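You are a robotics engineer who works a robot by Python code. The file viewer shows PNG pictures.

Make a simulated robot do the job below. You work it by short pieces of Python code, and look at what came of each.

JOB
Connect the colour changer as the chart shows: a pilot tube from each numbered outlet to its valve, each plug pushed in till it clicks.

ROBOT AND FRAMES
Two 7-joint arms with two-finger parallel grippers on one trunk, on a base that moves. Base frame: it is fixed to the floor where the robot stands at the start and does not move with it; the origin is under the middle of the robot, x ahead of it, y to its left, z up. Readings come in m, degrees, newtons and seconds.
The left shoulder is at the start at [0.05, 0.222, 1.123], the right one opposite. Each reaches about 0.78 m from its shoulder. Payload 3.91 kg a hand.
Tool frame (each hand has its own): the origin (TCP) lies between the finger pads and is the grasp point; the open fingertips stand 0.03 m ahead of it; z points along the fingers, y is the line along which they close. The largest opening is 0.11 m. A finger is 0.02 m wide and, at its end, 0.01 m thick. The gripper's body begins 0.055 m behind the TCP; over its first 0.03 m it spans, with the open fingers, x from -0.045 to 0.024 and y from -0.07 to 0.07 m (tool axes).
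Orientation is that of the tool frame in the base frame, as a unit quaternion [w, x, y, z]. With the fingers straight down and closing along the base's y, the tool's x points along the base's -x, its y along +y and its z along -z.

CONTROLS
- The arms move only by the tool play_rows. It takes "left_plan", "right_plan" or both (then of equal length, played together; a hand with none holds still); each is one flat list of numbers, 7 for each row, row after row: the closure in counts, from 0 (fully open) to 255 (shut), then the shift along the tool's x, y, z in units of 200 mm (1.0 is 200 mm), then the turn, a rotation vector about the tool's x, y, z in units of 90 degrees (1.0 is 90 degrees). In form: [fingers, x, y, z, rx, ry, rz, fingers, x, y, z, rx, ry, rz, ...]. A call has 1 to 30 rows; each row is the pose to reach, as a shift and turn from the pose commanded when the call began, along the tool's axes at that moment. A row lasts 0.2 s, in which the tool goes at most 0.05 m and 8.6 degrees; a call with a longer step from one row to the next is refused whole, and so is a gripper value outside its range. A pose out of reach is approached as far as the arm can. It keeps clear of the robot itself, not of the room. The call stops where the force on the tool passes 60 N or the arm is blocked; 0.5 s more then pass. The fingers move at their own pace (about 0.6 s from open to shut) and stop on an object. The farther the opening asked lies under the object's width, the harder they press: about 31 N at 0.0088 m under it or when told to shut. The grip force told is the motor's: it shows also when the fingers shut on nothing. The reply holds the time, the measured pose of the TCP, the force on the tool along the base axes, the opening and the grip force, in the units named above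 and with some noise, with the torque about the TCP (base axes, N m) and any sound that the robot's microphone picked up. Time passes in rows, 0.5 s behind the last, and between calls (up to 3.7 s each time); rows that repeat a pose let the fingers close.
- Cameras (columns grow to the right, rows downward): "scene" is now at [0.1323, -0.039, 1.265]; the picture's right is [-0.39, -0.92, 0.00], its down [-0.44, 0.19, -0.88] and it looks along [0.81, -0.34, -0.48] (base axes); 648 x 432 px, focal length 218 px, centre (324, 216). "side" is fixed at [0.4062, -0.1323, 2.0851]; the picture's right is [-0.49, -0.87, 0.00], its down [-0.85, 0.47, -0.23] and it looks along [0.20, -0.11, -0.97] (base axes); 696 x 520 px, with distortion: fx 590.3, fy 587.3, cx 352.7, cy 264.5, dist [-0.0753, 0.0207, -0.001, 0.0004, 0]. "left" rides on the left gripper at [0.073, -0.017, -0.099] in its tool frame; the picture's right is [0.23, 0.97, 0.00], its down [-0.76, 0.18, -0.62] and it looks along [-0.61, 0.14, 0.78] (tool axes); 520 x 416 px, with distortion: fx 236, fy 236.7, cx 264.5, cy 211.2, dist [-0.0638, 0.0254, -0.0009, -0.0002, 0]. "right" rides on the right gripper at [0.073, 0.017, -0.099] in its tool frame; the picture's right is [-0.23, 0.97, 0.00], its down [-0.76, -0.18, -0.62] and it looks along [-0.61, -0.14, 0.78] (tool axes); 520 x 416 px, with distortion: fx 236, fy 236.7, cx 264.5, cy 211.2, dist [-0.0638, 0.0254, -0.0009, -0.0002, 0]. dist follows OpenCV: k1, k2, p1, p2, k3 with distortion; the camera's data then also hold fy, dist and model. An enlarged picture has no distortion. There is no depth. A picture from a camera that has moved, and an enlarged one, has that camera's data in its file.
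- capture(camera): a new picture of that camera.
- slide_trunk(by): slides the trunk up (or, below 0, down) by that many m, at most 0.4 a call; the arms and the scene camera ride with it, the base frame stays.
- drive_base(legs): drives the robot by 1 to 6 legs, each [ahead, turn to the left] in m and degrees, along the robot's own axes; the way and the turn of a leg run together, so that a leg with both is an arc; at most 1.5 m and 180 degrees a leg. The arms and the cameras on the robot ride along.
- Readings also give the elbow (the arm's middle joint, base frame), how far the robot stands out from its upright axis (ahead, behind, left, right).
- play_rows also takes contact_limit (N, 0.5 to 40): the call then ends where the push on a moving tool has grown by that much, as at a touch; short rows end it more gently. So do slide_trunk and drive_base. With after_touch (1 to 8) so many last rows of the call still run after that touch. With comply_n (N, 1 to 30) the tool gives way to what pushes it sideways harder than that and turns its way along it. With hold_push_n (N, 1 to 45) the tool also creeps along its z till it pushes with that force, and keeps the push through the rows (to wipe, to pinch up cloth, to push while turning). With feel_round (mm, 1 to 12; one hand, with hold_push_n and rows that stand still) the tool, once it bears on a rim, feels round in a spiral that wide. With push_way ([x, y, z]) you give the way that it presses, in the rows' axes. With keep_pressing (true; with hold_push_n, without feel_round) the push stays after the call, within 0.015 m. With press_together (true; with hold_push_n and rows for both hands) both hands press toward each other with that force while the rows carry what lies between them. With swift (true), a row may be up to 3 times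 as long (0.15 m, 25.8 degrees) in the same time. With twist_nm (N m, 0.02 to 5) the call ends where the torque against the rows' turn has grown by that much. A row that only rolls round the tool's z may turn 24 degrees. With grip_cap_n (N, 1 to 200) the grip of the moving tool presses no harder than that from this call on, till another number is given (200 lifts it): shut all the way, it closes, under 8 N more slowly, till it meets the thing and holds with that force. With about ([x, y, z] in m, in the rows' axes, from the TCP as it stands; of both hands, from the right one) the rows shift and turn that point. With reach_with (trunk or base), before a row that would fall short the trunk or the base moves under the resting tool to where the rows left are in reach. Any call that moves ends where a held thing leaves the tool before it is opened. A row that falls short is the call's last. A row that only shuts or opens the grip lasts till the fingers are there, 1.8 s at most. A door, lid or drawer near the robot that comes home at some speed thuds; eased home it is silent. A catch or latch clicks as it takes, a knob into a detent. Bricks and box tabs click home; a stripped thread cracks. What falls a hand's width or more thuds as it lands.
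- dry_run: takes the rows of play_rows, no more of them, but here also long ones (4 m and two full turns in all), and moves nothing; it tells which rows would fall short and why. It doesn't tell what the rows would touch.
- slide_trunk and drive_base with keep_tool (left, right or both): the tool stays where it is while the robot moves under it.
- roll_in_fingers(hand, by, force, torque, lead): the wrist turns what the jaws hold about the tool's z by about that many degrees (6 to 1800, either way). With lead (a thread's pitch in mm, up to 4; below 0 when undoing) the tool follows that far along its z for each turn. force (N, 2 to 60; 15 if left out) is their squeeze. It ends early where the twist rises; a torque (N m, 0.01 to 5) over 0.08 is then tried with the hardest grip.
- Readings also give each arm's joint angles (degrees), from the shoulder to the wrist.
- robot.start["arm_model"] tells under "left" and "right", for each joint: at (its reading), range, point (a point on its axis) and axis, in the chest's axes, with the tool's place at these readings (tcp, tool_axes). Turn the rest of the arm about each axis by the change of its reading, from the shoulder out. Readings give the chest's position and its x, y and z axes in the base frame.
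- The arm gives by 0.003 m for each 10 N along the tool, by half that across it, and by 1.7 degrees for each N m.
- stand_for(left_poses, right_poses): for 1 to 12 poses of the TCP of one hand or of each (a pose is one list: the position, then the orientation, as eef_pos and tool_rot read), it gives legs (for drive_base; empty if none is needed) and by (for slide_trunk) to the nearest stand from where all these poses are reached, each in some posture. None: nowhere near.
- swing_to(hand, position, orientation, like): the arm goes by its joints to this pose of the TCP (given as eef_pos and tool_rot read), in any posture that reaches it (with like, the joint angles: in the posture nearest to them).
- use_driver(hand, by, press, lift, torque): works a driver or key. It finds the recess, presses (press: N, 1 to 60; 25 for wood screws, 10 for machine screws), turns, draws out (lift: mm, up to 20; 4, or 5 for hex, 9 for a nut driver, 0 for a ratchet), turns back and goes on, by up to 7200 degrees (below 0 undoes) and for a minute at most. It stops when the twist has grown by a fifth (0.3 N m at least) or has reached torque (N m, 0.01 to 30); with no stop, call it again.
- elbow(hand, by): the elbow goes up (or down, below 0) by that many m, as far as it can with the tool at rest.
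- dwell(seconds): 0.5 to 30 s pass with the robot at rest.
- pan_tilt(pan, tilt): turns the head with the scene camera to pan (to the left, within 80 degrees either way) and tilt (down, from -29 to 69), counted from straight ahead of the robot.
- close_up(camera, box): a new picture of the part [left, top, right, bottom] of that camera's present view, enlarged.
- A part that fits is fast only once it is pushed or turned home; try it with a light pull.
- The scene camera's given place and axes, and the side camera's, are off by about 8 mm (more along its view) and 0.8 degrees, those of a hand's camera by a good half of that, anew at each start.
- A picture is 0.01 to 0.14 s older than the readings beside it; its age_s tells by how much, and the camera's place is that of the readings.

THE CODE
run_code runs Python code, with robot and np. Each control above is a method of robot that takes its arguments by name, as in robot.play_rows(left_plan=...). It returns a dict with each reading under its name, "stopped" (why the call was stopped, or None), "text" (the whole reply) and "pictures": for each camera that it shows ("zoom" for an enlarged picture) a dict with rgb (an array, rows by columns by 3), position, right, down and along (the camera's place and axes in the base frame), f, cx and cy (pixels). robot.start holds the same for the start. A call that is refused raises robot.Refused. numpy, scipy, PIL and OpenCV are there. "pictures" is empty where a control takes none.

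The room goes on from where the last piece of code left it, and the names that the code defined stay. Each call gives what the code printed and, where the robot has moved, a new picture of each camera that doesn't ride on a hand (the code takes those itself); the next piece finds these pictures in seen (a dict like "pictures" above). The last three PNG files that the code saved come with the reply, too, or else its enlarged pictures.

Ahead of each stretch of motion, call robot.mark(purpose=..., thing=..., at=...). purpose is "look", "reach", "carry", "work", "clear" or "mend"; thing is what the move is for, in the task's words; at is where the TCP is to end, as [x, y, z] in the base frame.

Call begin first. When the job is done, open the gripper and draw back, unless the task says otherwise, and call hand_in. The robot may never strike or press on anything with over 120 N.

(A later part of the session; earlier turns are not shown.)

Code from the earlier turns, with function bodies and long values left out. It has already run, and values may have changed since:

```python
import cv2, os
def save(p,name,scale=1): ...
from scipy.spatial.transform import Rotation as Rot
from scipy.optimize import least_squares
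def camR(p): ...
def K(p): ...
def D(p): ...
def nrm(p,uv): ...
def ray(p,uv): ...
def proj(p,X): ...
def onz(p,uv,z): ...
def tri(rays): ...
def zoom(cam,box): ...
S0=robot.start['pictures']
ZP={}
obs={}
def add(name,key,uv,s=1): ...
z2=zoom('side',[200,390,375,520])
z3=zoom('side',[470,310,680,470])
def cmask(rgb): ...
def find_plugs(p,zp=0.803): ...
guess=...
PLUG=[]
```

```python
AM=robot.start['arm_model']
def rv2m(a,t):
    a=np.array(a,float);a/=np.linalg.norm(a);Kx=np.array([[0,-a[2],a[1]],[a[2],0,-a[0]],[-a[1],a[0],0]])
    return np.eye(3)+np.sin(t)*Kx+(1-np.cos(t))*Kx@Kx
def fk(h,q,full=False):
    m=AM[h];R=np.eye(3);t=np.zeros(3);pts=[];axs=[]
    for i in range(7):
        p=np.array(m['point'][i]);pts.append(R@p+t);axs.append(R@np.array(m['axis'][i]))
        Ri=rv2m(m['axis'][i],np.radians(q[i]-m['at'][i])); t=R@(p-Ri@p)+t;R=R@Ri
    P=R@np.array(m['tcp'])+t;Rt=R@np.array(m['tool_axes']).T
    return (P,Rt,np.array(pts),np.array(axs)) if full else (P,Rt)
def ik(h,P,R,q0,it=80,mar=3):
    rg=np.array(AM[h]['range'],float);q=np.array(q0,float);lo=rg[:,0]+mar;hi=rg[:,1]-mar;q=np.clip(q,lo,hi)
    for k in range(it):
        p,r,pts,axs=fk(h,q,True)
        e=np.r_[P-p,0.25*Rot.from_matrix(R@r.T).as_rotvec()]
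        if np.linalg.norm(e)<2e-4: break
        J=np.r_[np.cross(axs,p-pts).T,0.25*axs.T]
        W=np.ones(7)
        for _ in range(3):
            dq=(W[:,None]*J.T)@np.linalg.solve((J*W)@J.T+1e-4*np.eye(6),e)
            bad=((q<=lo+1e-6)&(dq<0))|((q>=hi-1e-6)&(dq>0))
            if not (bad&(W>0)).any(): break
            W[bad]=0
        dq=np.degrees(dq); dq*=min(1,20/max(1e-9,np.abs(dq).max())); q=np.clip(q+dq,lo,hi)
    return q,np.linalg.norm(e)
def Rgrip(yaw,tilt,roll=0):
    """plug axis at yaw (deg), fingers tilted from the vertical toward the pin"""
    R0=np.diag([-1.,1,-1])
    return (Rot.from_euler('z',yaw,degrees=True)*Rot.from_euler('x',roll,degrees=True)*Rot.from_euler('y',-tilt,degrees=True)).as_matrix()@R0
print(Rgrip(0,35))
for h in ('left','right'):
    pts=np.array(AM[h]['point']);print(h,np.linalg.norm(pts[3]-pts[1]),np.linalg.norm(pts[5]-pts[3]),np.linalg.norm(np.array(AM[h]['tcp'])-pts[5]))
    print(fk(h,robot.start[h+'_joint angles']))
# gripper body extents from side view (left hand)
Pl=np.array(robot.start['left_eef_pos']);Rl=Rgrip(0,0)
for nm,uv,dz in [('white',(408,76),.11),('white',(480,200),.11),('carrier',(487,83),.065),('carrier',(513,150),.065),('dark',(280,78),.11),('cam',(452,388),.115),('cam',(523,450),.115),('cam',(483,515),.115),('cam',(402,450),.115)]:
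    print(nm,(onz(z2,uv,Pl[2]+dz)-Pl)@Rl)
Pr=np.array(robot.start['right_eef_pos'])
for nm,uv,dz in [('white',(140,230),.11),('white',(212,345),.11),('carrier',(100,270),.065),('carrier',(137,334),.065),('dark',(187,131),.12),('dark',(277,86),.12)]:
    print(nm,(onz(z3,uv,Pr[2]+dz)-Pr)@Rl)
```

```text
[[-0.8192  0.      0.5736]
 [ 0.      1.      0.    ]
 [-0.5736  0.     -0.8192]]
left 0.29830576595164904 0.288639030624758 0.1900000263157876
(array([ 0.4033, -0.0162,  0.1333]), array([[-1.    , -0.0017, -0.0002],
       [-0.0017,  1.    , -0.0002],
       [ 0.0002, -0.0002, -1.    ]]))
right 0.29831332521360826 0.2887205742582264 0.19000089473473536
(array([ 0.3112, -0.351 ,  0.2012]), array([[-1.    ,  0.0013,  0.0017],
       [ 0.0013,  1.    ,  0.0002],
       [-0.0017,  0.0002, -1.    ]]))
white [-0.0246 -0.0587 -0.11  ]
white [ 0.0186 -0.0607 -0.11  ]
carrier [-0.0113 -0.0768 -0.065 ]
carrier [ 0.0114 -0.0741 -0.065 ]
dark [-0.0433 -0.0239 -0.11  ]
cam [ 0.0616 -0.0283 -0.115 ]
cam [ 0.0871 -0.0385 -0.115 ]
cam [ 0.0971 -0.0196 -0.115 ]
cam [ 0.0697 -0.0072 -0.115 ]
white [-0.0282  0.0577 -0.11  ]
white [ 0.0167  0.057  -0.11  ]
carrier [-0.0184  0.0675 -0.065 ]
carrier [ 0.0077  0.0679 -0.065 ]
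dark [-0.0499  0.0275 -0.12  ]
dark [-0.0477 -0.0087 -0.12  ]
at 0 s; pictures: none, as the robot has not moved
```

```python
TILT=35
GT=np.array([0.0048,0,0.0264])   # grip point on the plug axis, tool frame
def chest(b,P,R):
    Rz=Rot.from_euler('z',b[2],degrees=True).as_matrix()
    return Rz.T@(P-np.array([b[0],b[1],1.1235+b[3]])),Rz.T@R
def poseG(G,yaw,tilt=TILT,roll=0):
    R=Rgrip(yaw,tilt,roll);return np.array(G)-R@GT,R
tests=[]
for i in (1,5,10):
    y=0.087-0.0547*(i-1)
    tests+= [(f'O{i}',*poseG([0.805,y,0.89],-1)),(f'V{i}',*poseG([0.805,y,1.01],-1))]
for i in (0,1,2,8,12,14,18,3,5,11,19,15):
    tests.append((f'p{i}',*poseG(PLUG[i]['c'],PLUG[i]['yaw'])))
tests+=[('f1',*poseG([0.5,-0.4,0.803],-130)),('f2',*poseG([0.5,-0.6,0.803],-130)),('f3',*poseG([0.45,-0.2,0.803],-150))]
def study(h,b,seed):
    print(h,b)
    for n,P,R in tests:
        q,e=ik(h,*chest(b,P,R),seed,it=150)
        pts=fk(h,q,True)[2]
        print('  %-4s err %.3f'%(n,e),np.round(q).astype(int),'dist %.3f'%np.linalg.norm(pts[5]-pts[1]),'elbow z %.2f'%(pts[3][2]+1.1235+b[3]))
study('left',(0.10,-0.39,-45,0.05),[70,50,-60,60,0,40,-30])
study('left',(0.10,-0.40,-30,0.05),[70,50,-60,60,0,40,-30])
```

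```text
left (0.1, -0.39, -45, 0.05)
  O1   err 0.000 [-32  57  72  54  61 -66 -26] dist 0.541 elbow z 1.04
  V1   err 0.000 [-44  64  89  58  62 -79 -20] dist 0.531 elbow z 1.09
  O5   err 0.000 [  9  29  59  94  16 -90 -12] dist 0.429 elbow z 0.93
  V5   err 0.000 [  10   46   54   97   26 -104   -1] dist 0.416 elbow z 0.98
  O10  err 0.000 [ 41  -7  46  94 -31 -81  -9] dist 0.428 elbow z 0.96
  V10  err 0.000 [  47    6   30   98  -26 -104   -2] dist 0.415 elbow z 0.99
  p0   err 0.000 [  61   77 -130   29  -68   50  -88] dist 0.577 elbow z 1.12
  p1   err 0.000 [  93   67 -139   67  -17   39   87] dist 0.511 elbow z 1.17
  p2   err 0.000 [  78   79 -115   78 -112   78  -42] dist 0.481 elbow z 1.15
  p8   err 0.000 [  59  106 -108  105 -121   69  -31] dist 0.389 elbow z 1.20
  p12  err 0.000 [  56  108 -109  117 -126   72  -20] dist 0.340 elbow z 1.21
  p14  err 0.000 [  71   74 -109  115  -97   91   24] dist 0.346 elbow z 1.14
  p18  err 0.000 [  50   91 -109  139 -131   89   15] dist 0.241 elbow z 1.16
  p3   err 0.000 [  76   38 -107   52  127  -37  -52] dist 0.545 elbow z 1.11
  p5   err 0.019 [ 71   6 -93  11 121 -46 -55] dist 0.587 elbow z 1.08
  p11  err 0.000 [ 65  25 -85  66  73 -41  -3] dist 0.513 elbow z 1.06
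  p19  err 0.000 [ 36  34 -64 109  36 -62  20] dist 0.371 elbow z 0.97
  p15  err 0.000 [ 34  11 -44  86  23 -69  15] dist 0.456 elbow z 0.94
  f1   err 0.000 [  78   86 -119  116  -67   38  100] dist 0.345 elbow z 1.16
  f2   err 0.000 [  89   46 -127   97  124  -28  -64] dist 0.418 elbow z 1.16
  f3   err 0.000 [ 30 109 -93 115 -48  44  43] dist 0.348 elbow z 1.24
left (0.1, -0.4, -30, 0.05)
  O1   err 0.000 [  3  65  26  50  64 -61 -20] dist 0.547 elbow z 1.06
  V1   err 0.000 [-22  83  39  55  82 -66 -12] dist 0.538 elbow z 1.15
  O5   err 0.000 [ 21  30  31  86  17 -85  -3] dist 0.454 elbow z 0.94
  V5   err 0.000 [ 28  48  19  90  32 -97   9] dist 0.443 elbow z 1.01
  O10  err 0.000 [ 42  -9  25  80 -27 -80   4] dist 0.474 elbow z 0.97
  V10  err 0.000 [  51    2   11   84  -18 -100   10] dist 0.463 elbow z 1.00
  p0   err 0.008 [  60   49 -131    5  -61   59 -101] dist 0.587 elbow z 1.06
  p1   err 0.000 [  88   40 -142   49   -4   46   83] dist 0.549 elbow z 1.15
  p2   err 0.000 [  89   52 -132   65 -100   74  -45] dist 0.516 elbow z 1.16
  p8   err 0.000 [  74   87 -111   99 -123   80  -36] dist 0.411 elbow z 1.16
  p12  err 0.000 [  69   90 -109  112 -126   84  -26] dist 0.362 elbow z 1.16
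  p14  err 0.000 [  81   53 -116  105  -93   92   20] dist 0.389 elbow z 1.13
  p18  err 0.000 [  63   75 -111  133 -126   98    7] dist 0.270 elbow z 1.12
  p3   err 0.040 [  76    2 -142   12   -3   50  106] dist 0.587 elbow z 1.09
  p5   err 0.067 [ 68  -2 -85  25 103 -44 -45] dist 0.580 elbow z 1.06
  p11  err 0.000 [ 70   0 -94  42  93 -39 -23] dist 0.561 elbow z 1.07
  p19  err 0.000 [ 52  21 -82  98  44 -55  17] dist 0.414 elbow z 1.00
  p15  err 0.000 [ 45   0 -61  71  31 -61  13] dist 0.501 elbow z 0.97
  f1   err 0.000 [  98   58 -140  107  -49   34   90] dist 0.382 elbow z 1.18
  f2   err 0.000 [  83   28 -116   83  124  -39  -68] dist 0.465 elbow z 1.13
  f3   err 0.000 [ 57  93 -99 110 -65  63  60] dist 0.367 elbow z 1.17
at 0 s; pictures: none, as the robot has not moved
```

```python
def ik2(h,P,R,q0,qpref,it=120):
    rg=np.array(AM[h]['range'],float);q=np.array(q0,float);lo=rg[:,0]+2;hi=rg[:,1]-2
    mid=rg.mean(1);hw=(rg[:,1]-rg[:,0])/2
    def f(q):
        p,r=fk(h,q)
        return np.r_[1000*(P-p),250*Rot.from_matrix(R@r.T).as_rotvec(),0.5*((q-mid)/hw)**3,0.002*(q-qpref)]
    s=least_squares(f,np.clip(q,lo+.1,hi-.1),bounds=(lo,hi),max_nfev=it)
    return s.x,np.linalg.norm(s.fun[:6])/1000
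tests=[]
for i in (1,5,10):
    y=0.087-0.0547*(i-1)
    tests+= [(f'O{i}',*poseG([0.805,y,0.89],-1)),(f'V{i}',*poseG([0.805,y,1.01],-1))]
tests+=[('p0',*poseG(PLUG[0]['c'],75,roll=-8)),('p1',*poseG(PLUG[1]['c'],-77,roll=8))]
for i in (2,8,12,10,14,16,18,3,5,11,19,15,13):
    tests.append((f'p{i}',*poseG(PLUG[i]['c'],PLUG[i]['yaw'])))
tests+=[('f1',*poseG([0.5,-0.4,0.803],-130)),('f2',*poseG([0.5,-0.6,0.803],-130))]
print(tests[6][2][:,2],tests[7][2][:,2])
def study(h,b):
    print(h,b)
    seed,_=ik2(h,*chest(b,*poseG([0.65,-0.25,0.92],0)),[20,50,20,90,0,-80,0],np.array([20,50,20,90,0,-80,0]))
    print('seed',np.round(seed))
    for n,P,R in tests:
        P0,R0=poseG([0.65,-0.25,0.92],0);q=seed
        rv=Rot.from_matrix(R@R0.T).as_rotvec()
        for s in np.linspace(0,1,5)[1:]:
            q,e=ik2(h,*chest(b,P0+(P-P0)*s,Rot.from_rotvec(rv*s).as_matrix()@R0),q,q,it=40)
        pts=fk(h,q,True)[2]
        print('  %-4s err %.3f'%(n,e),np.round(q).astype(int),'dist %.3f'%np.linalg.norm(pts[5]-pts[1]),'elbow z %.2f'%(pts[3][2]+1.1235+b[3]))
study('left',(0.10,-0.39,-50,0.05))
```

```text
[ 0.2586  0.5245 -0.8112] [ 0.2401 -0.5332 -0.8112]
left (0.1, -0.39, -50, 0.05)
seed [-33.  29.  51. 139.  30. -96.  36.]
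  O1   err 0.000 [-21  53  90  51  42 -75 -36] dist 0.545 elbow z 1.02
  V1   err 0.000 [-23  63 100  56  37 -90 -32] dist 0.536 elbow z 1.07
  O5   err 0.000 [-21  40  60  95  37 -79   7] dist 0.426 elbow z 0.97
  V5   err 0.000 [-29  54  71  98  48 -92  14] dist 0.413 elbow z 1.03
  O10  err 0.000 [ 18  69 -21  98  38 -77  68] dist 0.413 elbow z 1.07
  V10  err 0.000 [-26 110  15 102  70 -64  79] dist 0.401 elbow z 1.26
  p0   err 0.000 [ -2  44  76  52  -9 -66  53] dist 0.543 elbow z 0.97
  p1   err 0.000 [ -9  50  17  87  69 -61 -47] dist 0.452 elbow z 0.99
  p2   err 0.000 [   3   33   37   81  -11 -106   89] dist 0.473 elbow z 0.93
  p8   err 0.000 [  -6   11   70  105  -24 -100   63] dist 0.387 elbow z 0.89
  p12  err 0.000 [ -5   0  73 117 -28 -99  58] dist 0.338 elbow z 0.88
  p10  err 0.000 [  -9   71  -18  114   55 -109  170] dist 0.351 elbow z 1.07
  p14  err 0.069 [ -31   50   14  117   49 -113  170] dist 0.339 elbow z 1.00
  p16  err 0.004 [  -8  -21   38  132  -50 -113   85] dist 0.275 elbow z 0.89
  p18  err 0.000 [ -31  -15   39  141  -28 -110   89] dist 0.235 elbow z 0.92
  p3   err 0.000 [ 42  38 -33  59  71 -61 -43] dist 0.529 elbow z 1.00
  p5   err 0.000 [ 59  17 -43  32  67 -54 -42] dist 0.574 elbow z 1.04
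  p11  err 0.000 [ 45  27 -50  73  53 -56  -9] dist 0.495 elbow z 0.99
  p19  err 0.000 [ 24  35 -50 114  32 -66  15] dist 0.354 elbow z 0.95
  p15  err 0.000 [ 41  25 -59  91  30 -64  31] dist 0.438 elbow z 0.97
  p13  err 0.000 [ -1  49 -16 116  53 -61 -13] dist 0.346 elbow z 0.97
  f1   err 0.000 [-35  49  19 118  85 -77 -75] dist 0.335 elbow z 1.01
  f2   err 0.000 [ 21  46 -34 101  76 -71 -52] dist 0.402 elbow z 0.98
at 0 s; pictures: none, as the robot has not moved
```

```python
print(AM['right']['axis'],AM['right']['point'])
def follow(h,b,q,P0,R0,P,R,n=5,verbose=False):
    rv=Rot.from_matrix(R@R0.T).as_rotvec();em=0
    for s in np.linspace(0,1,n+1)[1:]:
        q,e=ik2(h,*chest(b,P0+(P-P0)*s,Rot.from_rotvec(rv*s).as_matrix()@R0),q,q,it=40);em=max(em,e)
    return q,em
def study(h,b,seed0):
    print(h,b)
    P0,R0=poseG([0.68,-0.2,0.92],0)
    seed,_=ik2(h,*chest(b,P0,R0),seed0,np.array(seed0))
    print('seed',np.round(seed))
    for n,P,R in tests:
        q,e=follow(h,b,seed,P0,R0,P,R)
        pts=fk(h,q,True)[2]
        el=Rot.from_euler('z',b[2],degrees=True).apply(pts[3])+[b[0],b[1],1.1235+b[3]]
        print('  %-4s err %.3f'%(n,e),np.round(q).astype(int),'dist %.3f'%np.linalg.norm(pts[5]-pts[1]),'elbow',el.round(2))
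tests+=[('p7',*poseG(PLUG[7]['c'],-97)),('f3',*poseG([0.65,-0.35,0.803],-100)),('f4',*poseG([0.45,-0.25,0.803],-130))]
study('right',(0.10,-0.08,40,0.06),[10,100,0,90,90,-80,0])
```

```text
[[0.0, -1.0, 0.0], [-0.9993, 0.0, -0.0385], [-0.0322, -0.5494, 0.8349], [-0.3652, 0.7841, 0.5019], [0.8926, 0.1417, 0.428], [0.1573, -0.9875, -0.0011], [0.0029, 0.0016, -1.0]] [[0.05, -0.1578, 0.0], [0.05, -0.2222, 0.0], [0.0471, -0.2713, 0.0745], [0.059, -0.38, 0.253], [0.136, -0.379, 0.3075], [0.3108, -0.3512, 0.3913], [0.311, -0.3512, 0.3363]]
right (0.1, -0.08, 40, 0.06)
seed [ 16. 101. -42. 128.  43. -60.  94.]
  O1   err 0.000 [ 70  33 -76  63  40 -75  76] dist 0.520 elbow [ 0.56 -0.17  1.1 ]
  V1   err 0.000 [ 86  36 -82  68  52 -84  73] dist 0.507 elbow [ 0.58 -0.18  1.17]
  O5   err 0.000 [ 43  69 -51  94  42 -69  69] dist 0.429 elbow [ 0.53 -0.37  1.1 ]
  V5   err 0.000 [ 58  72 -49  98  51 -84  62] dist 0.413 elbow [ 0.53 -0.37  1.14]
  O10  err 0.000 [ 27 104 -67  85  82 -22  42] dist 0.458 elbow [ 0.46 -0.45  1.24]
  V10  err 0.000 [ 58 111 -70  89  85 -48  28] dist 0.444 elbow [ 0.41 -0.48  1.23]
  p0   err 0.000 [ 52  38 -58  58  70 -45 -27] dist 0.532 elbow [ 0.54 -0.22  1.04]
  p1   err 0.000 [ 14  79 -40  78  47 -74 129] dist 0.481 elbow [ 0.49 -0.42  1.12]
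  p2   err 0.000 [ 17  67 -29  72 105 -55 -66] dist 0.496 elbow [ 0.5  -0.39  1.07]
  p8   err 0.000 [ 22  69 -48 105  80 -40 -27] dist 0.390 elbow [ 0.5  -0.39  1.08]
  p12  err 0.000 [ 17  78 -53 116  71 -31 -16] dist 0.343 elbow [ 0.49 -0.42  1.11]
  p10  err 0.000 [  6 105 -69 103   1  26  50] dist 0.395 elbow [ 0.47 -0.44  1.24]
  p14  err 0.000 [  4 106 -71 107 -13  34  39] dist 0.379 elbow [ 0.47 -0.44  1.25]
  p16  err 0.000 [ 16 107 -87 123  10  14  29] dist 0.317 elbow [ 0.45 -0.45  1.25]
  p18  err 0.000 [  6 100 -76 135 -29 -10  76] dist 0.263 elbow [ 0.47 -0.44  1.22]
  p3   err 0.000 [ 21  75 -54  22  76 -56  87] dist 0.582 elbow [ 0.5  -0.41  1.1 ]
  p5   err 0.044 [  7  75 -91   8 140 -40  62] dist 0.587 elbow [ 0.47 -0.43  1.09]
  p11  err 0.000 [-16  89 -87  42 154 -22  64] dist 0.560 elbow [ 0.47 -0.45  1.16]
  p19  err 0.000 [  55  121 -136   97   43  -32  150] dist 0.419 elbow [ 0.35 -0.5   1.25]
  p15  err 0.004 [  47  106 -145   70   23   -3  170] dist 0.504 elbow [ 0.42 -0.48  1.22]
  p13  err 0.000 [  34  109 -102  102   57  -49  151] dist 0.399 elbow [ 0.43 -0.47  1.24]
  f1   err 0.017 [ 125  125 -145  112   57 -108  170] dist 0.360 elbow [ 0.35 -0.49  1.08]
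  f2   err 0.000 [  8 105 -87  85 103 -46 149] dist 0.460 elbow [ 0.46 -0.45  1.24]
  p7   err 0.000 [ 13  99 -79  73  84 -47 128] dist 0.495 elbow [ 0.47 -0.45  1.21]
  f3   err 0.000 [ 25  80 -55  91  63 -93 155] dist 0.438 elbow [ 0.5  -0.41  1.13]
  f4   err 0.085 [ -34   36   16  122   38 -113  170] dist 0.318 elbow [ 0.31 -0.43  0.98]
at 0 s; pictures: none, as the robot has not moved
```

```python
def swivel(h,b,P,R,fam=-1):
    """list of (q3, q) solutions over the redundancy"""
    Pc,Rc=chest(b,P,R);rg=np.array(AM[h]['range'],float)
    W=Pc-0.19*Rc[:,2];out=[]
    for q3 in range(-140,141,20):
        def f(x): return fk(h,[x[0],x[1],q3,x[2],0,0,0],True)[2][5]-W
        for s0 in ([20,50,90],[90,90,90]):
            s=least_squares(f,s0,bounds=([-66,-23,2],[170,147,144]),max_nfev=25,x_scale=50)
            if np.linalg.norm(s.fun)<0.002: break
        else: continue
        x=s.x
        _,R0,pts,ax=fk(h,[x[0],x[1],q3,x[2],0,0,0],True)
        a5,a6,a7=ax[4:7];B=np.array([np.cross(a6,a5),a6,a5]).T
        e=Rot.from_matrix(B.T@Rc@R0.T@B).as_euler('ZYZ',degrees=True); sg=np.sign(a5@a7)
        q5,q6,q7=e[0],e[1],e[2]*sg
        if fam<0: q5,q6,q7=(q5+360)%360-180,-q6,(q7+360)%360-180
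        q=np.array([x[0],x[1],q3,x[2],q5,q6,q7])
        out.append((min((q-rg[:,0]).min(),(rg[:,1]-q).min()),q,pts[3][2]+1.1235+b[3]))
    return out
def study2(h,b):
    print(h,b)
    for n,P,R in tests:
        o=[x for x in swivel(h,b,P,R) if x[2]>0.92]
        if not o: print('  ',n,'none');continue
        m,q,ez=max(o,key=lambda x:x[0]); ok=[int(x[1][2]) for x in o if x[0]>3]
        print('  %-4s margin %4.0f'%(n,m),np.round(q).astype(int),'ez %.2f'%ez,'q3 ok',ok, 'chk %.3f'%np.linalg.norm(fk(h,q)[1]-chest(b,P,R)[1]))
study2('right',(0.10,-0.05,40,0.08))
study2('left',(0.10,-0.42,-45,0.08))
```

```text
right (0.1, -0.05, 40, 0.08)
  O1   margin   47 [  80   38 -100   68   52  -65   85] ez 1.16 q3 ok [-140, -120, -100, -80, -60, -40, -20, 0, 20, 40, 140] chk 0.000
  V1   margin   39 [  94   42 -100   75   60  -76   80] ez 1.22 q3 ok [-140, -120, -100, -80, -60, -40, -20, 0, 20, 40, 140] chk 0.000
  O5   margin   50 [ 44  74 -60  94  44 -61  72] ez 1.14 q3 ok [-140, -120, -100, -80, -60, -40, -20, 0, 20, 40, 60, 80, 100, 120, 140] chk 0.000
  V5   margin   44 [  97   80 -100  100   59  -70   67] ez 1.21 q3 ok [-140, -120, -100, -80, -60, -40, -20, 0, 20, 40, 60, 80, 100, 120, 140] chk 0.000
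  O10  margin   45 [ 38 102 -80  79  90 -19  30] ez 1.24 q3 ok [-120, -100, -80, -60, 60, 80, 100, 120] chk 0.000
  V10  margin   47 [104  28 100  85 -68 -66 -81] ez 1.26 q3 ok [-120, -100, -80, -60, 60, 80, 100, 120] chk 0.000
  p0   margin   57 [ 59  44 -80  59  85 -34 -27] ez 1.09 q3 ok [-140, -120, -100, -80, -60, -40, -20, 0, 20, 40, 60, 80, 100, 120, 140] chk 0.000
  p1   margin   45 [ 10  78 -40  73  48 -67 127] ez 1.13 q3 ok [-140, -120, -100, -80, -60, -40, -20, 0, 20, 40, 60, 80, 100, 120, 140] chk 0.000
  p2   margin   58 [ 10  65 -20  68 104 -57 -72] ez 1.07 q3 ok [-120, -100, -80, -60, -40, -20, 0, 20, 40, 60, 80, 100, 120, 140] chk 0.000
  p8   margin   41 [ -7  43   0 103  66 -66 -44] ez 0.99 q3 ok [-140, -120, -100, -80, -60, -40, -20, 0, 60, 120, 140] chk 0.000
  p12  margin   30 [-22  53   0 114  69 -54 -37] ez 1.03 q3 ok [-140, -120, -100, -80, -60, -40, -20, 0, 20] chk 0.000
  p10  margin   19 [-47  43  40  97  93 -71 -82] ez 1.05 q3 ok [-140, -120, -40, 40, 60] chk 0.000
  p14  margin   21 [  63  106 -120  101  143  -42 -127] ez 1.22 q3 ok [-140, -120, -100, 40, 120, 140] chk 0.000
  p16  margin    7 [  89  122 -140  116  115  -34  -93] ez 1.19 q3 ok [-140, -120, -40, 40, 60, 140] chk 0.000
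  p18  margin   15 [-43   4  40 129  62 -86 -75] ez 0.98 q3 ok [-140, -120, -100, -80, -60, -40, 40, 140] chk 0.000
   p3 none
   p5 none
   p11 none
  p19  margin   44 [ -16   99 -100   87   -6  -13 -128] ez 1.23 q3 ok [-120, -100, -80, 80, 100, 120, 140] chk 0.000
  p15  margin   41 [ -25   87 -100   54  -89  -16  -52] ez 1.17 q3 ok [-140, -120, -100, -80, -60, 60, 80, 100, 120, 140] chk 0.000
  p13  margin   36 [ 25  13 100  95 -42 -69  25] ez 0.94 q3 ok [-120, -100, -80, -60, 60, 100, 120] chk 0.000
  f1   margin   27 [ 69   5 120 105 -95 -51  66] ez 1.09 q3 ok [80, 100, 120, 140] chk 0.000
  f2   margin   32 [ -8 100 -80  75 114 -41 140] ez 1.24 q3 ok [-120, -100, -80, -60, 60, 80, 100, 120] chk 0.000
  p7   margin   51 [-14  95 -60  63  93 -40 121] ez 1.21 q3 ok [-140, -120, -100, -80, -60, -40, 40, 60, 80, 100, 120, 140] chk 0.000
  f3   margin   26 [  77    3  120   88 -113  -40   66] ez 1.13 q3 ok [-140, -120, -100, -80, -60, -40, -20, 0, 40, 60, 80, 100, 120] chk 0.000
  f4   margin   23 [  71   81 -120  119   80  -80 -149] ez 1.17 q3 ok [-140, -120, -100, -80, -60, -40, -20, 140] chk 0.000
left (0.1, -0.42, -45, 0.08)
  O1   margin   36 [-12  59  80  38  43 -67 -43] ez 1.07 q3 ok [-120, -100, -80, -60, 60, 80, 100, 120, 140] chk 0.000
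   V1 none
  O5   margin   41 [  65  106 -100   89   69  -26   46] ez 1.23 q3 ok [-120, -100, -80, -60, 60, 80, 100, 120] chk 0.000
  V5   margin   47 [105  24 100  94 -66 -66 -84] ez 1.27 q3 ok [-120, -100, -80, -60, 60, 80, 100, 120] chk 0.000
  O10  margin   50 [ 61  74 -80  94  45 -61  79] ez 1.16 q3 ok [-140, -120, -100, -80, -60, -40, -20, 0, 20, 40, 60, 80, 100, 120, 140] chk 0.000
  V10  margin   42 [  97   79 -100  100   58  -73   71] ez 1.21 q3 ok [-140, -120, -100, -80, -60, -40, -20, 0, 20, 40, 60, 80, 100, 120, 140] chk 0.000
  p0   margin   35 [-21  78 -20  37  76 -39  90] ez 1.13 q3 ok [-140, -120, -100, -80, -60, -40, -20, 0, 20, 40, 60, 80, 100, 120, 140] chk 0.000
  p1   margin   64 [  2  68 -20  80  92 -38 -50] ez 1.09 q3 ok [-140, -120, -100, -80, -60, -40, -20, 0, 20, 40, 60, 80, 100, 120, 140] chk 0.000
  p2   margin   37 [ 44  79 -80  73  63 -76 135] ez 1.15 q3 ok [-140, -120, -100, -80, -60, -40, -20, 0, 20, 40, 60, 80, 100, 120] chk 0.000
  p8   margin   30 [ 39   7 100  98 -56 -64  30] ez 0.97 q3 ok [-140, -120, -100, -80, -60, -40, 40, 60, 100, 120, 140] chk 0.000
  p12  margin   27 [ 61   6 120 110 -58 -44   8] ez 1.05 q3 ok [-140, -120, -100, -80, 40, 100, 120, 140] chk 0.000
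  p10  margin    7 [  92  -10  140  109 -126  -20   78] ez 1.20 q3 ok [-40, -20, 140] chk 0.000
  p14  margin   14 [  74   76 -120  113   80  -83 -158] ez 1.17 q3 ok [-140, -120, -100, -80, -60, -40, -20, 140] chk 0.000
  p16  margin   11 [  66   80 -120  127   62  -86 -161] ez 1.17 q3 ok [-140, -120, -100, -80, -60, -40] chk 0.000
  p18  margin   10 [ -49   94  -20  134   44  -78 -162] ez 1.20 q3 ok [-140, -120, -100, -80, -60, -40, -20, 40, 140] chk 0.000
  p3   margin   51 [ 45  34 -40  53  76 -57 -50] ez 1.03 q3 ok [-120, -100, -80, -60, -40, -20, 0, 20, 40, 60, 80, 100, 120, 140] chk 0.000
  p5   margin   19 [ 58   6 -20  21  49 -54 -55] ez 1.06 q3 ok [-120, -100, -80, -60, -40, -20, 0, 20, 40, 60, 80, 100, 120, 140] chk 0.000
  p11  margin   52 [ 58  29 -80  70  68 -40  -4] ez 1.06 q3 ok [-140, -120, -100, -80, -60, -40, -20, 0, 20] chk 0.000
  p19  margin   33 [  60   41 -100  111   32  -44   45] ez 1.08 q3 ok [-140, -120, -100, -80, -60, -40] chk 0.000
  p15  margin   50 [ 52  27 -80  89  34 -53  41] ez 1.04 q3 ok [-140, -120, -100, -80, -60, -40, -20] chk 0.000
  p13  margin   33 [  60   67 -100  111   54  -26   14] ez 1.13 q3 ok [-140, -120, -100, -80, -60, -40, -20, 0] chk 0.000
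  f1   margin   32 [  53   87 -100  112  117  -35  -90] ez 1.18 q3 ok [-140, -120, -100, -80, -60, -40, -20, 0, 20, 120, 140] chk 0.000
  f2   margin   47 [  65   55 -100   97  103  -38  -58] ez 1.12 q3 ok [-140, -120, -100, -80, -60, -40, -20] chk 0.000
  p7   margin   58 [ 53  56 -80  86  90 -36 -32] ez 1.10 q3 ok [-140, -120, -100, -80, -60, -40, -20, 0, 20, 40, 140] chk 0.000
  f3   margin   43 [-23  51  20  90  89 -71 -75] ez 1.03 q3 ok [-140, -120, -100, -80, -60, -40, -20, 0, 20, 40, 120] chk 0.000
  f4   margin   27 [  56  108 -120  114  134  -35 -127] ez 1.24 q3 ok [-140, -120, -100, -40, 40, 120, 140] chk 0.000
at 0 s; pictures: none, as the robot has not moved
```

```python
def port0(n):
    i=int(n[1:]); return np.array([0.824-0.001*(i-1),0.087-0.0547*(i-1),0.8905 if n[0]=='O' else 1.0102])
PN=[f'{r}{i}' for r in 'OV' for i in range(1,11)]
def zoom_at(cam,p,X,fac=6):
    H,W=p['rgb'].shape[:2];u,v=proj(p,X)[0];w,h=W/fac,H/fac
    if not(0<=u<W and 0<=v<H): return None
    l=min(max(u-w/2,0),W-w);t=min(max(v-h/2,0),H-h)
    return zoom(cam,[l,t,l+w,t+h])
def ring(p,X,dbg=None,tol=0.02):
    """centre of the brass ring near X in picture p (None if hidden)"""
    H,W=p['rgb'].shape[:2];uv=proj(p,X)[0];ppm=p['f']/((X-p['position'])@p['along'])
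    im=cv2.GaussianBlur(p['rgb'].astype(np.float32),(0,0),0.8);R,G,B=im[...,0],im[...,1],im[...,2]
    m=((np.minimum(R,G*1.25)-B)/(im.max(-1)+10)>0.22)&(R>G*0.92)&(R<G*1.75)
    m=cv2.morphologyEx(m.astype(np.uint8),cv2.MORPH_CLOSE,np.ones((3,3),np.uint8))
    cs,_=cv2.findContours(m,cv2.RETR_EXTERNAL,cv2.CHAIN_APPROX_NONE);best=None
    for c in cs:
        if len(c)<20: continue
        c=c[:,0]
        if c[:,0].min()==0 or c[:,1].min()==0 or c[:,0].max()==W-1 or c[:,1].max()==H-1: continue
        hull=cv2.convexHull(c);(cx,cy),(a_,b_),an=cv2.fitEllipse(c)
        Dm=max(a_,b_)/ppm
        if not 0.012<Dm<0.028: continue
        fill=cv2.contourArea(c)/(np.pi/4*a_*b_); sol=cv2.contourArea(c)/cv2.contourArea(hull)
        d=np.hypot(cx-uv[0],cy-uv[1])/ppm
        if d<tol and fill>0.95 and sol>0.92 and (best is None or d<best[0]): best=(d,np.array([cx,cy]),Dm)
    if dbg is not None: dbg.append(best)
    return None if best is None else best[1]
OBS=[]   # (camera, pose dict, feature, normalised xy, weight)
def meta(p): return {k:v for k,v in p.items() if k!='rgb'}
def addobs(cam,p,name,uv,sig,tag): OBS.append(dict(cam=cam,p=meta(p),name=name,n=nrm(p,uv)[0],sig=sig,tag=tag))
CUR={c:robot.capture(camera=c)['pictures'][c] for c in ('scene','side','left','right')}
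for cam in CUR:
    got=[]
    for n in PN:
        p=zoom_at(cam,CUR[cam],port0(n))
        if p is None: continue
        dbg=[];uv=ring(p,port0(n),dbg)
        if uv is not None: addobs(cam,p,n,uv,0.6/p['f'],'s0');got.append((n,round(dbg[0][2],4)))
    print(cam,got)
    got=[]
    for i,q in enumerate(PLUG):
        p=zoom_at(cam,CUR[cam],q['c'])
        if p is None: continue
        f=[d for d in find_plugs(p) if d['col']==q['col'] and np.linalg.norm(d['c']-q['c'])<0.025]
        if f: addobs(cam,p,f'p{i}',f[0]['uv'],(2.0 if cam=='side' else 1.5)/p['f'],'s0');got.append((i,int(f[0]['area'])))
    print(cam,got)
save(CUR['side'],'s.png')
```

```text
scene [('O1', np.float64(0.0203)), ('O2', np.float64(0.0196)), ('O3', np.float64(0.019)), ('O4', np.float64(0.0182)), ('O5', np.float64(0.0177)), ('O6', np.float64(0.0176)), ('O7', np.float64(0.0168)), ('O8', np.float64(0.0171)), ('O9', np.float64(0.0177)), ('O10', np.float64(0.0174)), ('V1', np.float64(0.0194)), ('V2', np.float64(0.0188)), ('V3', np.float64(0.0179)), ('V4', np.float64(0.0173)), ('V5', np.float64(0.0166)), ('V6', np.float64(0.0161)), ('V7', np.float64(0.0161)), ('V8', np.float64(0.0162)), ('V9', np.float64(0.0164)), ('V10', np.float64(0.0165))]
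scene [(1, 396), (2, 400), (4, 412), (6, 411), (7, 452), (8, 484), (9, 443), (10, 406), (12, 465), (13, 437), (14, 392), (16, 414), (18, 476)]
side [('O1', np.float64(0.0179)), ('O2', np.float64(0.0176)), ('O3', np.float64(0.0173)), ('O4', np.float64(0.0174)), ('O5', np.float64(0.0177)), ('O6', np.float64(0.0173)), ('O7', np.float64(0.0179)), ('O8', np.float64(0.0176)), ('O9', np.float64(0.0172)), ('O10', np.float64(0.0171)), ('V1', np.float64(0.0171)), ('V2', np.float64(0.0169)), ('V3', np.float64(0.0167)), ('V4', np.float64(0.0166)), ('V5', np.float64(0.0162)), ('V6', np.float64(0.0163)), ('V7', np.float64(0.0162)), ('V8', np.float64(0.0161)), ('V9', np.float64(0.0163)), ('V10', np.float64(0.0162))]
side [(0, 443), (1, 419), (2, 364), (3, 419), (4, 369), (5, 439), (6, 403), (7, 420), (8, 418), (9, 414), (10, 390), (11, 426), (12, 401), (13, 411), (14, 389), (15, 429), (16, 384), (17, 419), (18, 388), (19, 431)]
left [('O1', np.float64(0.0174)), ('O2', np.float64(0.0171)), ('O3', np.float64(0.0171)), ('O4', np.float64(0.0175)), ('O5', np.float64(0.0175)), ('O6', np.float64(0.0182))]
left [(0, 433), (1, 501), (2, 387), (6, 410), (8, 435), (9, 565), (10, 446), (12, 434), (14, 442), (16, 452), (18, 468)]
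right [('O4', np.float64(0.0197)), ('O5', np.float64(0.0189)), ('O6', np.float64(0.018)), ('O7', np.float64(0.0179)), ('O8', np.float64(0.0171)), ('O9', np.float64(0.0168)), ('O10', np.float64(0.017))]
right [(1, 445), (2, 463), (3, 457), (4, 447), (7, 466), (8, 538), (9, 453), (10, 465), (12, 526), (13, 465), (14, 456), (15, 474), (16, 472), (17, 477), (18, 511), (19, 512)]
at 0 s; pictures: s.png
```

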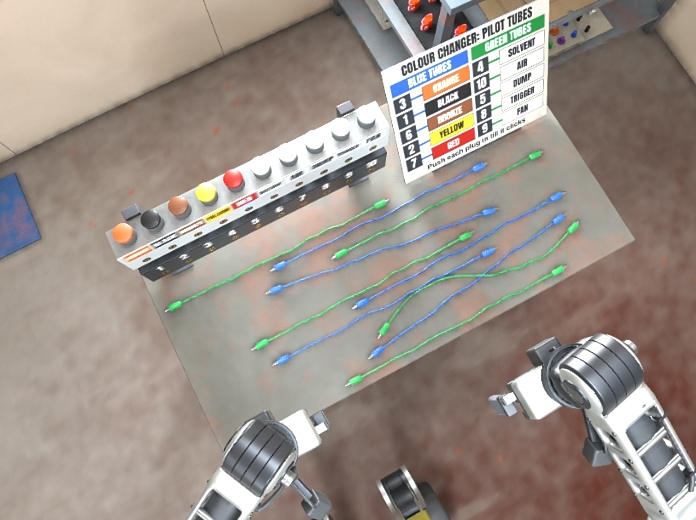

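```python
CAMS=['scene','side','left','right']
PRI={'scene':([.005,.005,.008],np.radians(.5)),'side':([.005,.005,.008],np.radians(.5)),'left':([.003,.003,.004],np.radians(.3)),'right':([.003,.003,.004],np.radians(.3))}
CAL={c:np.zeros(6) for c in CAMS}
PAN=np.array([0.82,-0.16,0.89,np.radians(-1),0.055,0.12,0.0]); ZPL=0.803
def portX(n,pan=None):
    pan=PAN if pan is None else pan
    i=int(n[1:]);up=n[0]=='V';c,s=np.cos(pan[3]),np.sin(pan[3]);l=-(i-5.5)*pan[4];f=pan[6]*up
    return np.array([pan[0]+c*f-s*l,pan[1]+s*f+c*l,pan[2]+up*pan[5]])
def corr(p,e):
    R=camR(p);return np.array(p['position'])+R@e[:3],R@Rot.from_rotvec(e[3:]).as_matrix()
def fix(p,cam):
    o,R=corr(p,CAL[cam]);q=dict(p);q.update(position=o,right=R[:,0],down=R[:,1],along=R[:,2]);return q
PXY={f'p{i}':q['c'][:2].copy() for i,q in enumerate(PLUG)}
EXTRA=[]  # extra residual functions f(cal,pan,zpl)
def BA(verbose=True):
    global PAN,ZPL,TAGE
    pn=sorted({o['name'] for o in OBS if o['name'][0]=='p'}); tg=sorted({(o['cam'],o['tag']) for o in OBS if o['cam']!='side'})
    x0=np.r_[np.concatenate([CAL[c] for c in CAMS]),PAN,ZPL,np.concatenate([PXY[n] for n in pn]),np.zeros(6*len(tg))]
    O=np.array([o['p']['position'] for o in OBS]);RR=np.array([camR(o['p']) for o in OBS]);N=np.array([o['n'] for o in OBS]);SG=np.array([o['sig'] for o in OBS])
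    ci=np.array([CAMS.index(o['cam']) for o in OBS]);ti=np.array([tg.index((o['cam'],o['tag'])) if o['cam']!='side' else len(tg) for o in OBS])
    names=PN+pn;ni=np.array([names.index(o['name']) for o in OBS])
    def un(x): return x[:24].reshape(4,6),x[24:31],x[31],x[32:32+2*len(pn)].reshape(-1,2),x[32+2*len(pn):].reshape(-1,6)
    def rep(x):
        cal,pan,z,xy,te=un(x)
        X=np.r_[[portX(n,pan) for n in PN],np.c_[xy,np.full(len(xy),z)]][ni]
        e=cal[ci]+np.r_[te,np.zeros((1,6))][ti]
        Xc=np.einsum('ni,nij->nj',X-O,RR)-e[:,:3]; Xc=Rot.from_rotvec(-e[:,3:]).apply(Xc)
        return (Xc[:,:2]/Xc[:,2:]-N)/SG[:,None]
    def f(x):
        cal,pan,z,xy,te=un(x);r=rep(x);r=r/np.sqrt(1+(r**2).sum(1,keepdims=True)/16)**0.7
        pr=[np.r_[cal[i,:3]/PRI[c][0],cal[i,3:]/PRI[c][1]] for i,c in enumerate(CAMS)]
        ex=[g(dict(zip(CAMS,cal)),pan,z) for g in EXTRA]
        return np.concatenate([r.ravel(),*pr,(te/np.r_[[.0004]*3,[np.radians(.08)]*3]).ravel(),[pan[6]/0.003],*ex])
    s=least_squares(f,x0,x_scale=1e-3);cal,PAN,ZPL,xy,te=un(s.x)
    for i,c in enumerate(CAMS): CAL[c]=cal[i].copy()
    for n,v in zip(pn,xy): PXY[n]=v.copy()
    TAGE=dict(zip(tg,te))
    sd=np.sqrt(np.diag(np.linalg.inv(s.jac.T@s.jac)));r=rep(s.x)
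    if verbose:
        for i,c in enumerate(CAMS): print(c,(cal[i,:3]*1000).round(1),np.degrees(cal[i,3:]).round(2),'sd',(sd[6*i:6*i+3]*1000).round(1),'rms',np.sqrt((r[ci==i]**2).mean()).round(2))
        print('panel',PAN,'yaw',np.degrees(PAN[3]),'sd',sd[24:31]);print('plug z',ZPL,sd[31])
        for o,rr in zip(OBS,r):
            if np.linalg.norm(rr)>4: print(' out',o['cam'],o['tag'],o['name'],rr.round(1))
BA()
print({k:v.round(4) for k,v in PXY.items()})
```

```text
scene [ 3.5  1.8 18.8] [ 0.3  -0.49  0.07] sd [2.2 3.  2.5] rms 0.25
side [-2.4 -2.1 -2.4] [-0.3  -0.16 -0.03] sd [2.4 3.4 5.7] rms 0.25
left [ 0.8 -0.5 -4.9] [-0.11 -0.14  0.14] sd [2.2 2.2 2.6] rms 0.25
right [ 1.1 -0.6  0.3] [-0.01  0.16  0.17] sd [2.4 2.2 2.5] rms 0.24
panel [ 0.8183 -0.1543  0.8956 -0.0213  0.054   0.1149  0.0002] yaw -1.2223837500102206 sd [0.0052 0.0026 0.005  0.0033 0.0004 0.001  0.0004]
plug z 0.8273018153136059 0.005410574847662353
{'p0': array([0.7688, 0.1138]), 'p1': array([ 0.7543, -0.3889]), 'p2': array([ 0.737 , -0.1271]), 'p3': array([ 0.7236, -0.6302]), 'p4': array([ 0.6966, -0.2586]), 'p5': array([ 0.6859, -0.7611]), 'p6': array([ 0.6948, -0.0959]), 'p7': array([ 0.6218, -0.5936]), 'p8': array([ 0.6039, -0.014 ]), 'p9': array([ 0.598 , -0.5173]), 'p10': array([ 0.5777, -0.2453]), 'p11': array([ 0.5768, -0.7482]), 'p12': array([ 0.5529, -0.0386]), 'p13': array([ 0.5423, -0.5418]), 'p14': array([ 0.5059, -0.2595]), 'p15': array([ 0.4971, -0.7402]), 'p16': array([ 0.4705, -0.2224]), 'p17': array([ 0.5301, -0.7218]), 'p18': array([ 0.4406, -0.152 ]), 'p19': array([ 0.4313, -0.6552])}
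at 0 s; pictures: none, as the robot has not moved
```

```python
robot.mark(purpose='look',thing='colour changer and tubes',at=[0.3103,-0.3508,1.3234])
r=robot.pan_tilt(pan=-55,tilt=44)
print(r['text'])
```

```text
t: 1.4
left_eef_pos: [0.4026, -0.0166, 1.2569]
left_tool_rot: [0.0, -0.001, 1.0, 0.001]
left_wrist_force: [0.3, -0.2, 0.4]
left_ft_torque: [0.0, -0.02, 0.0]
left_finger_gap: 0.1102
left_grasp_force: 0.0
left_joint angles: [129.5, 1.1, -84.3, 56.4, -57.9, 115.2, -115.2]
left_elbow: [0.2783, 0.2082, 1.3151]
right_eef_pos: [0.3103, -0.3509, 1.3234]
right_tool_rot: [0.001, 0.0, 1.0, 0.001]
right_wrist_force: [0.1, -0.1, 0.2]
right_ft_torque: [0.01, -0.02, 0.03]
right_finger_gap: 0.1099
right_grasp_force: 0.0
right_joint angles: [2.2, 146.7, 20.2, 75.5, 146.3, -115.2, 9.1]
right_elbow: [0.0581, -0.3798, 1.3779]
trunk travel left (down, up): [-0.365, 0.118]
robot x, y, heading: [0.0004, -0.0041, -0.0]
stands out: [0.449, 0.293, 0.293, 0.448]
chest position: [0.0005, 0.0007, 1.1235]
chest axes: [[1.0, 0.0, 0.0], [0.0, 1.0, 0.0], [0.0, 0.0, 1.0]]
head pan, tilt: [-55.0, 44.0]
at 1 s; pictures: scene, side
```

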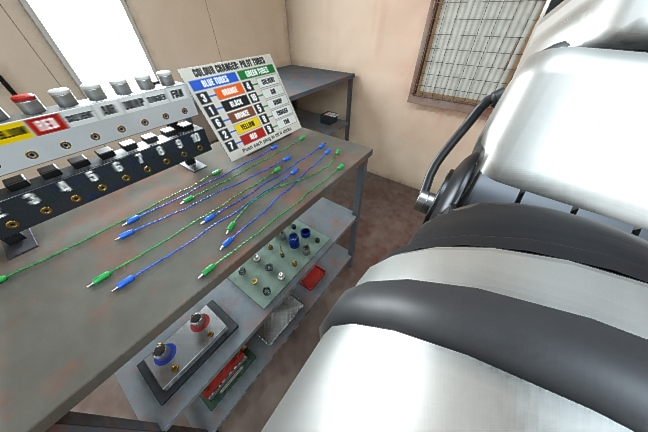

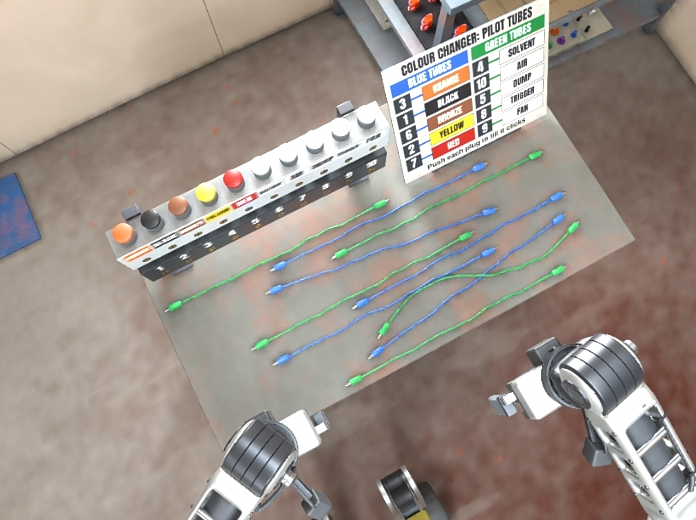

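```python
p=zoom('side',[280,380,520,520]); im=p['rgb'].copy(); pf=fix(p,'side')
for z,col in((0.05,(255,0,0)),(0.3,(0,255,0))):
    t=np.linspace(0,6.28,200); uv=proj(pf,np.c_[0.293*np.cos(t),0.293*np.sin(t),0*t+z])
    for u in uv: cv2.circle(im,tuple(np.round(u).astype(int)),1,col,-1)
save(im,'a.png',1.4)
SC1=seen['scene']; print(meta(SC1))
save(S0['scene'],'b.png',2); save(SC1,'c.png',2)
```

```text
{'position': array([ 0.0914, -0.0734,  1.2394]), 'right': array([-0.8193, -0.5733,  0.    ]), 'down': array([-0.3981,  0.5689, -0.7196]), 'along': array([ 0.4126, -0.5896, -0.6944]), 'f': 218.4, 'cx': 324.0, 'cy': 216.0, 'age_s': 0.076}
at 1 s; pictures: a.png, b.png, c.png
```

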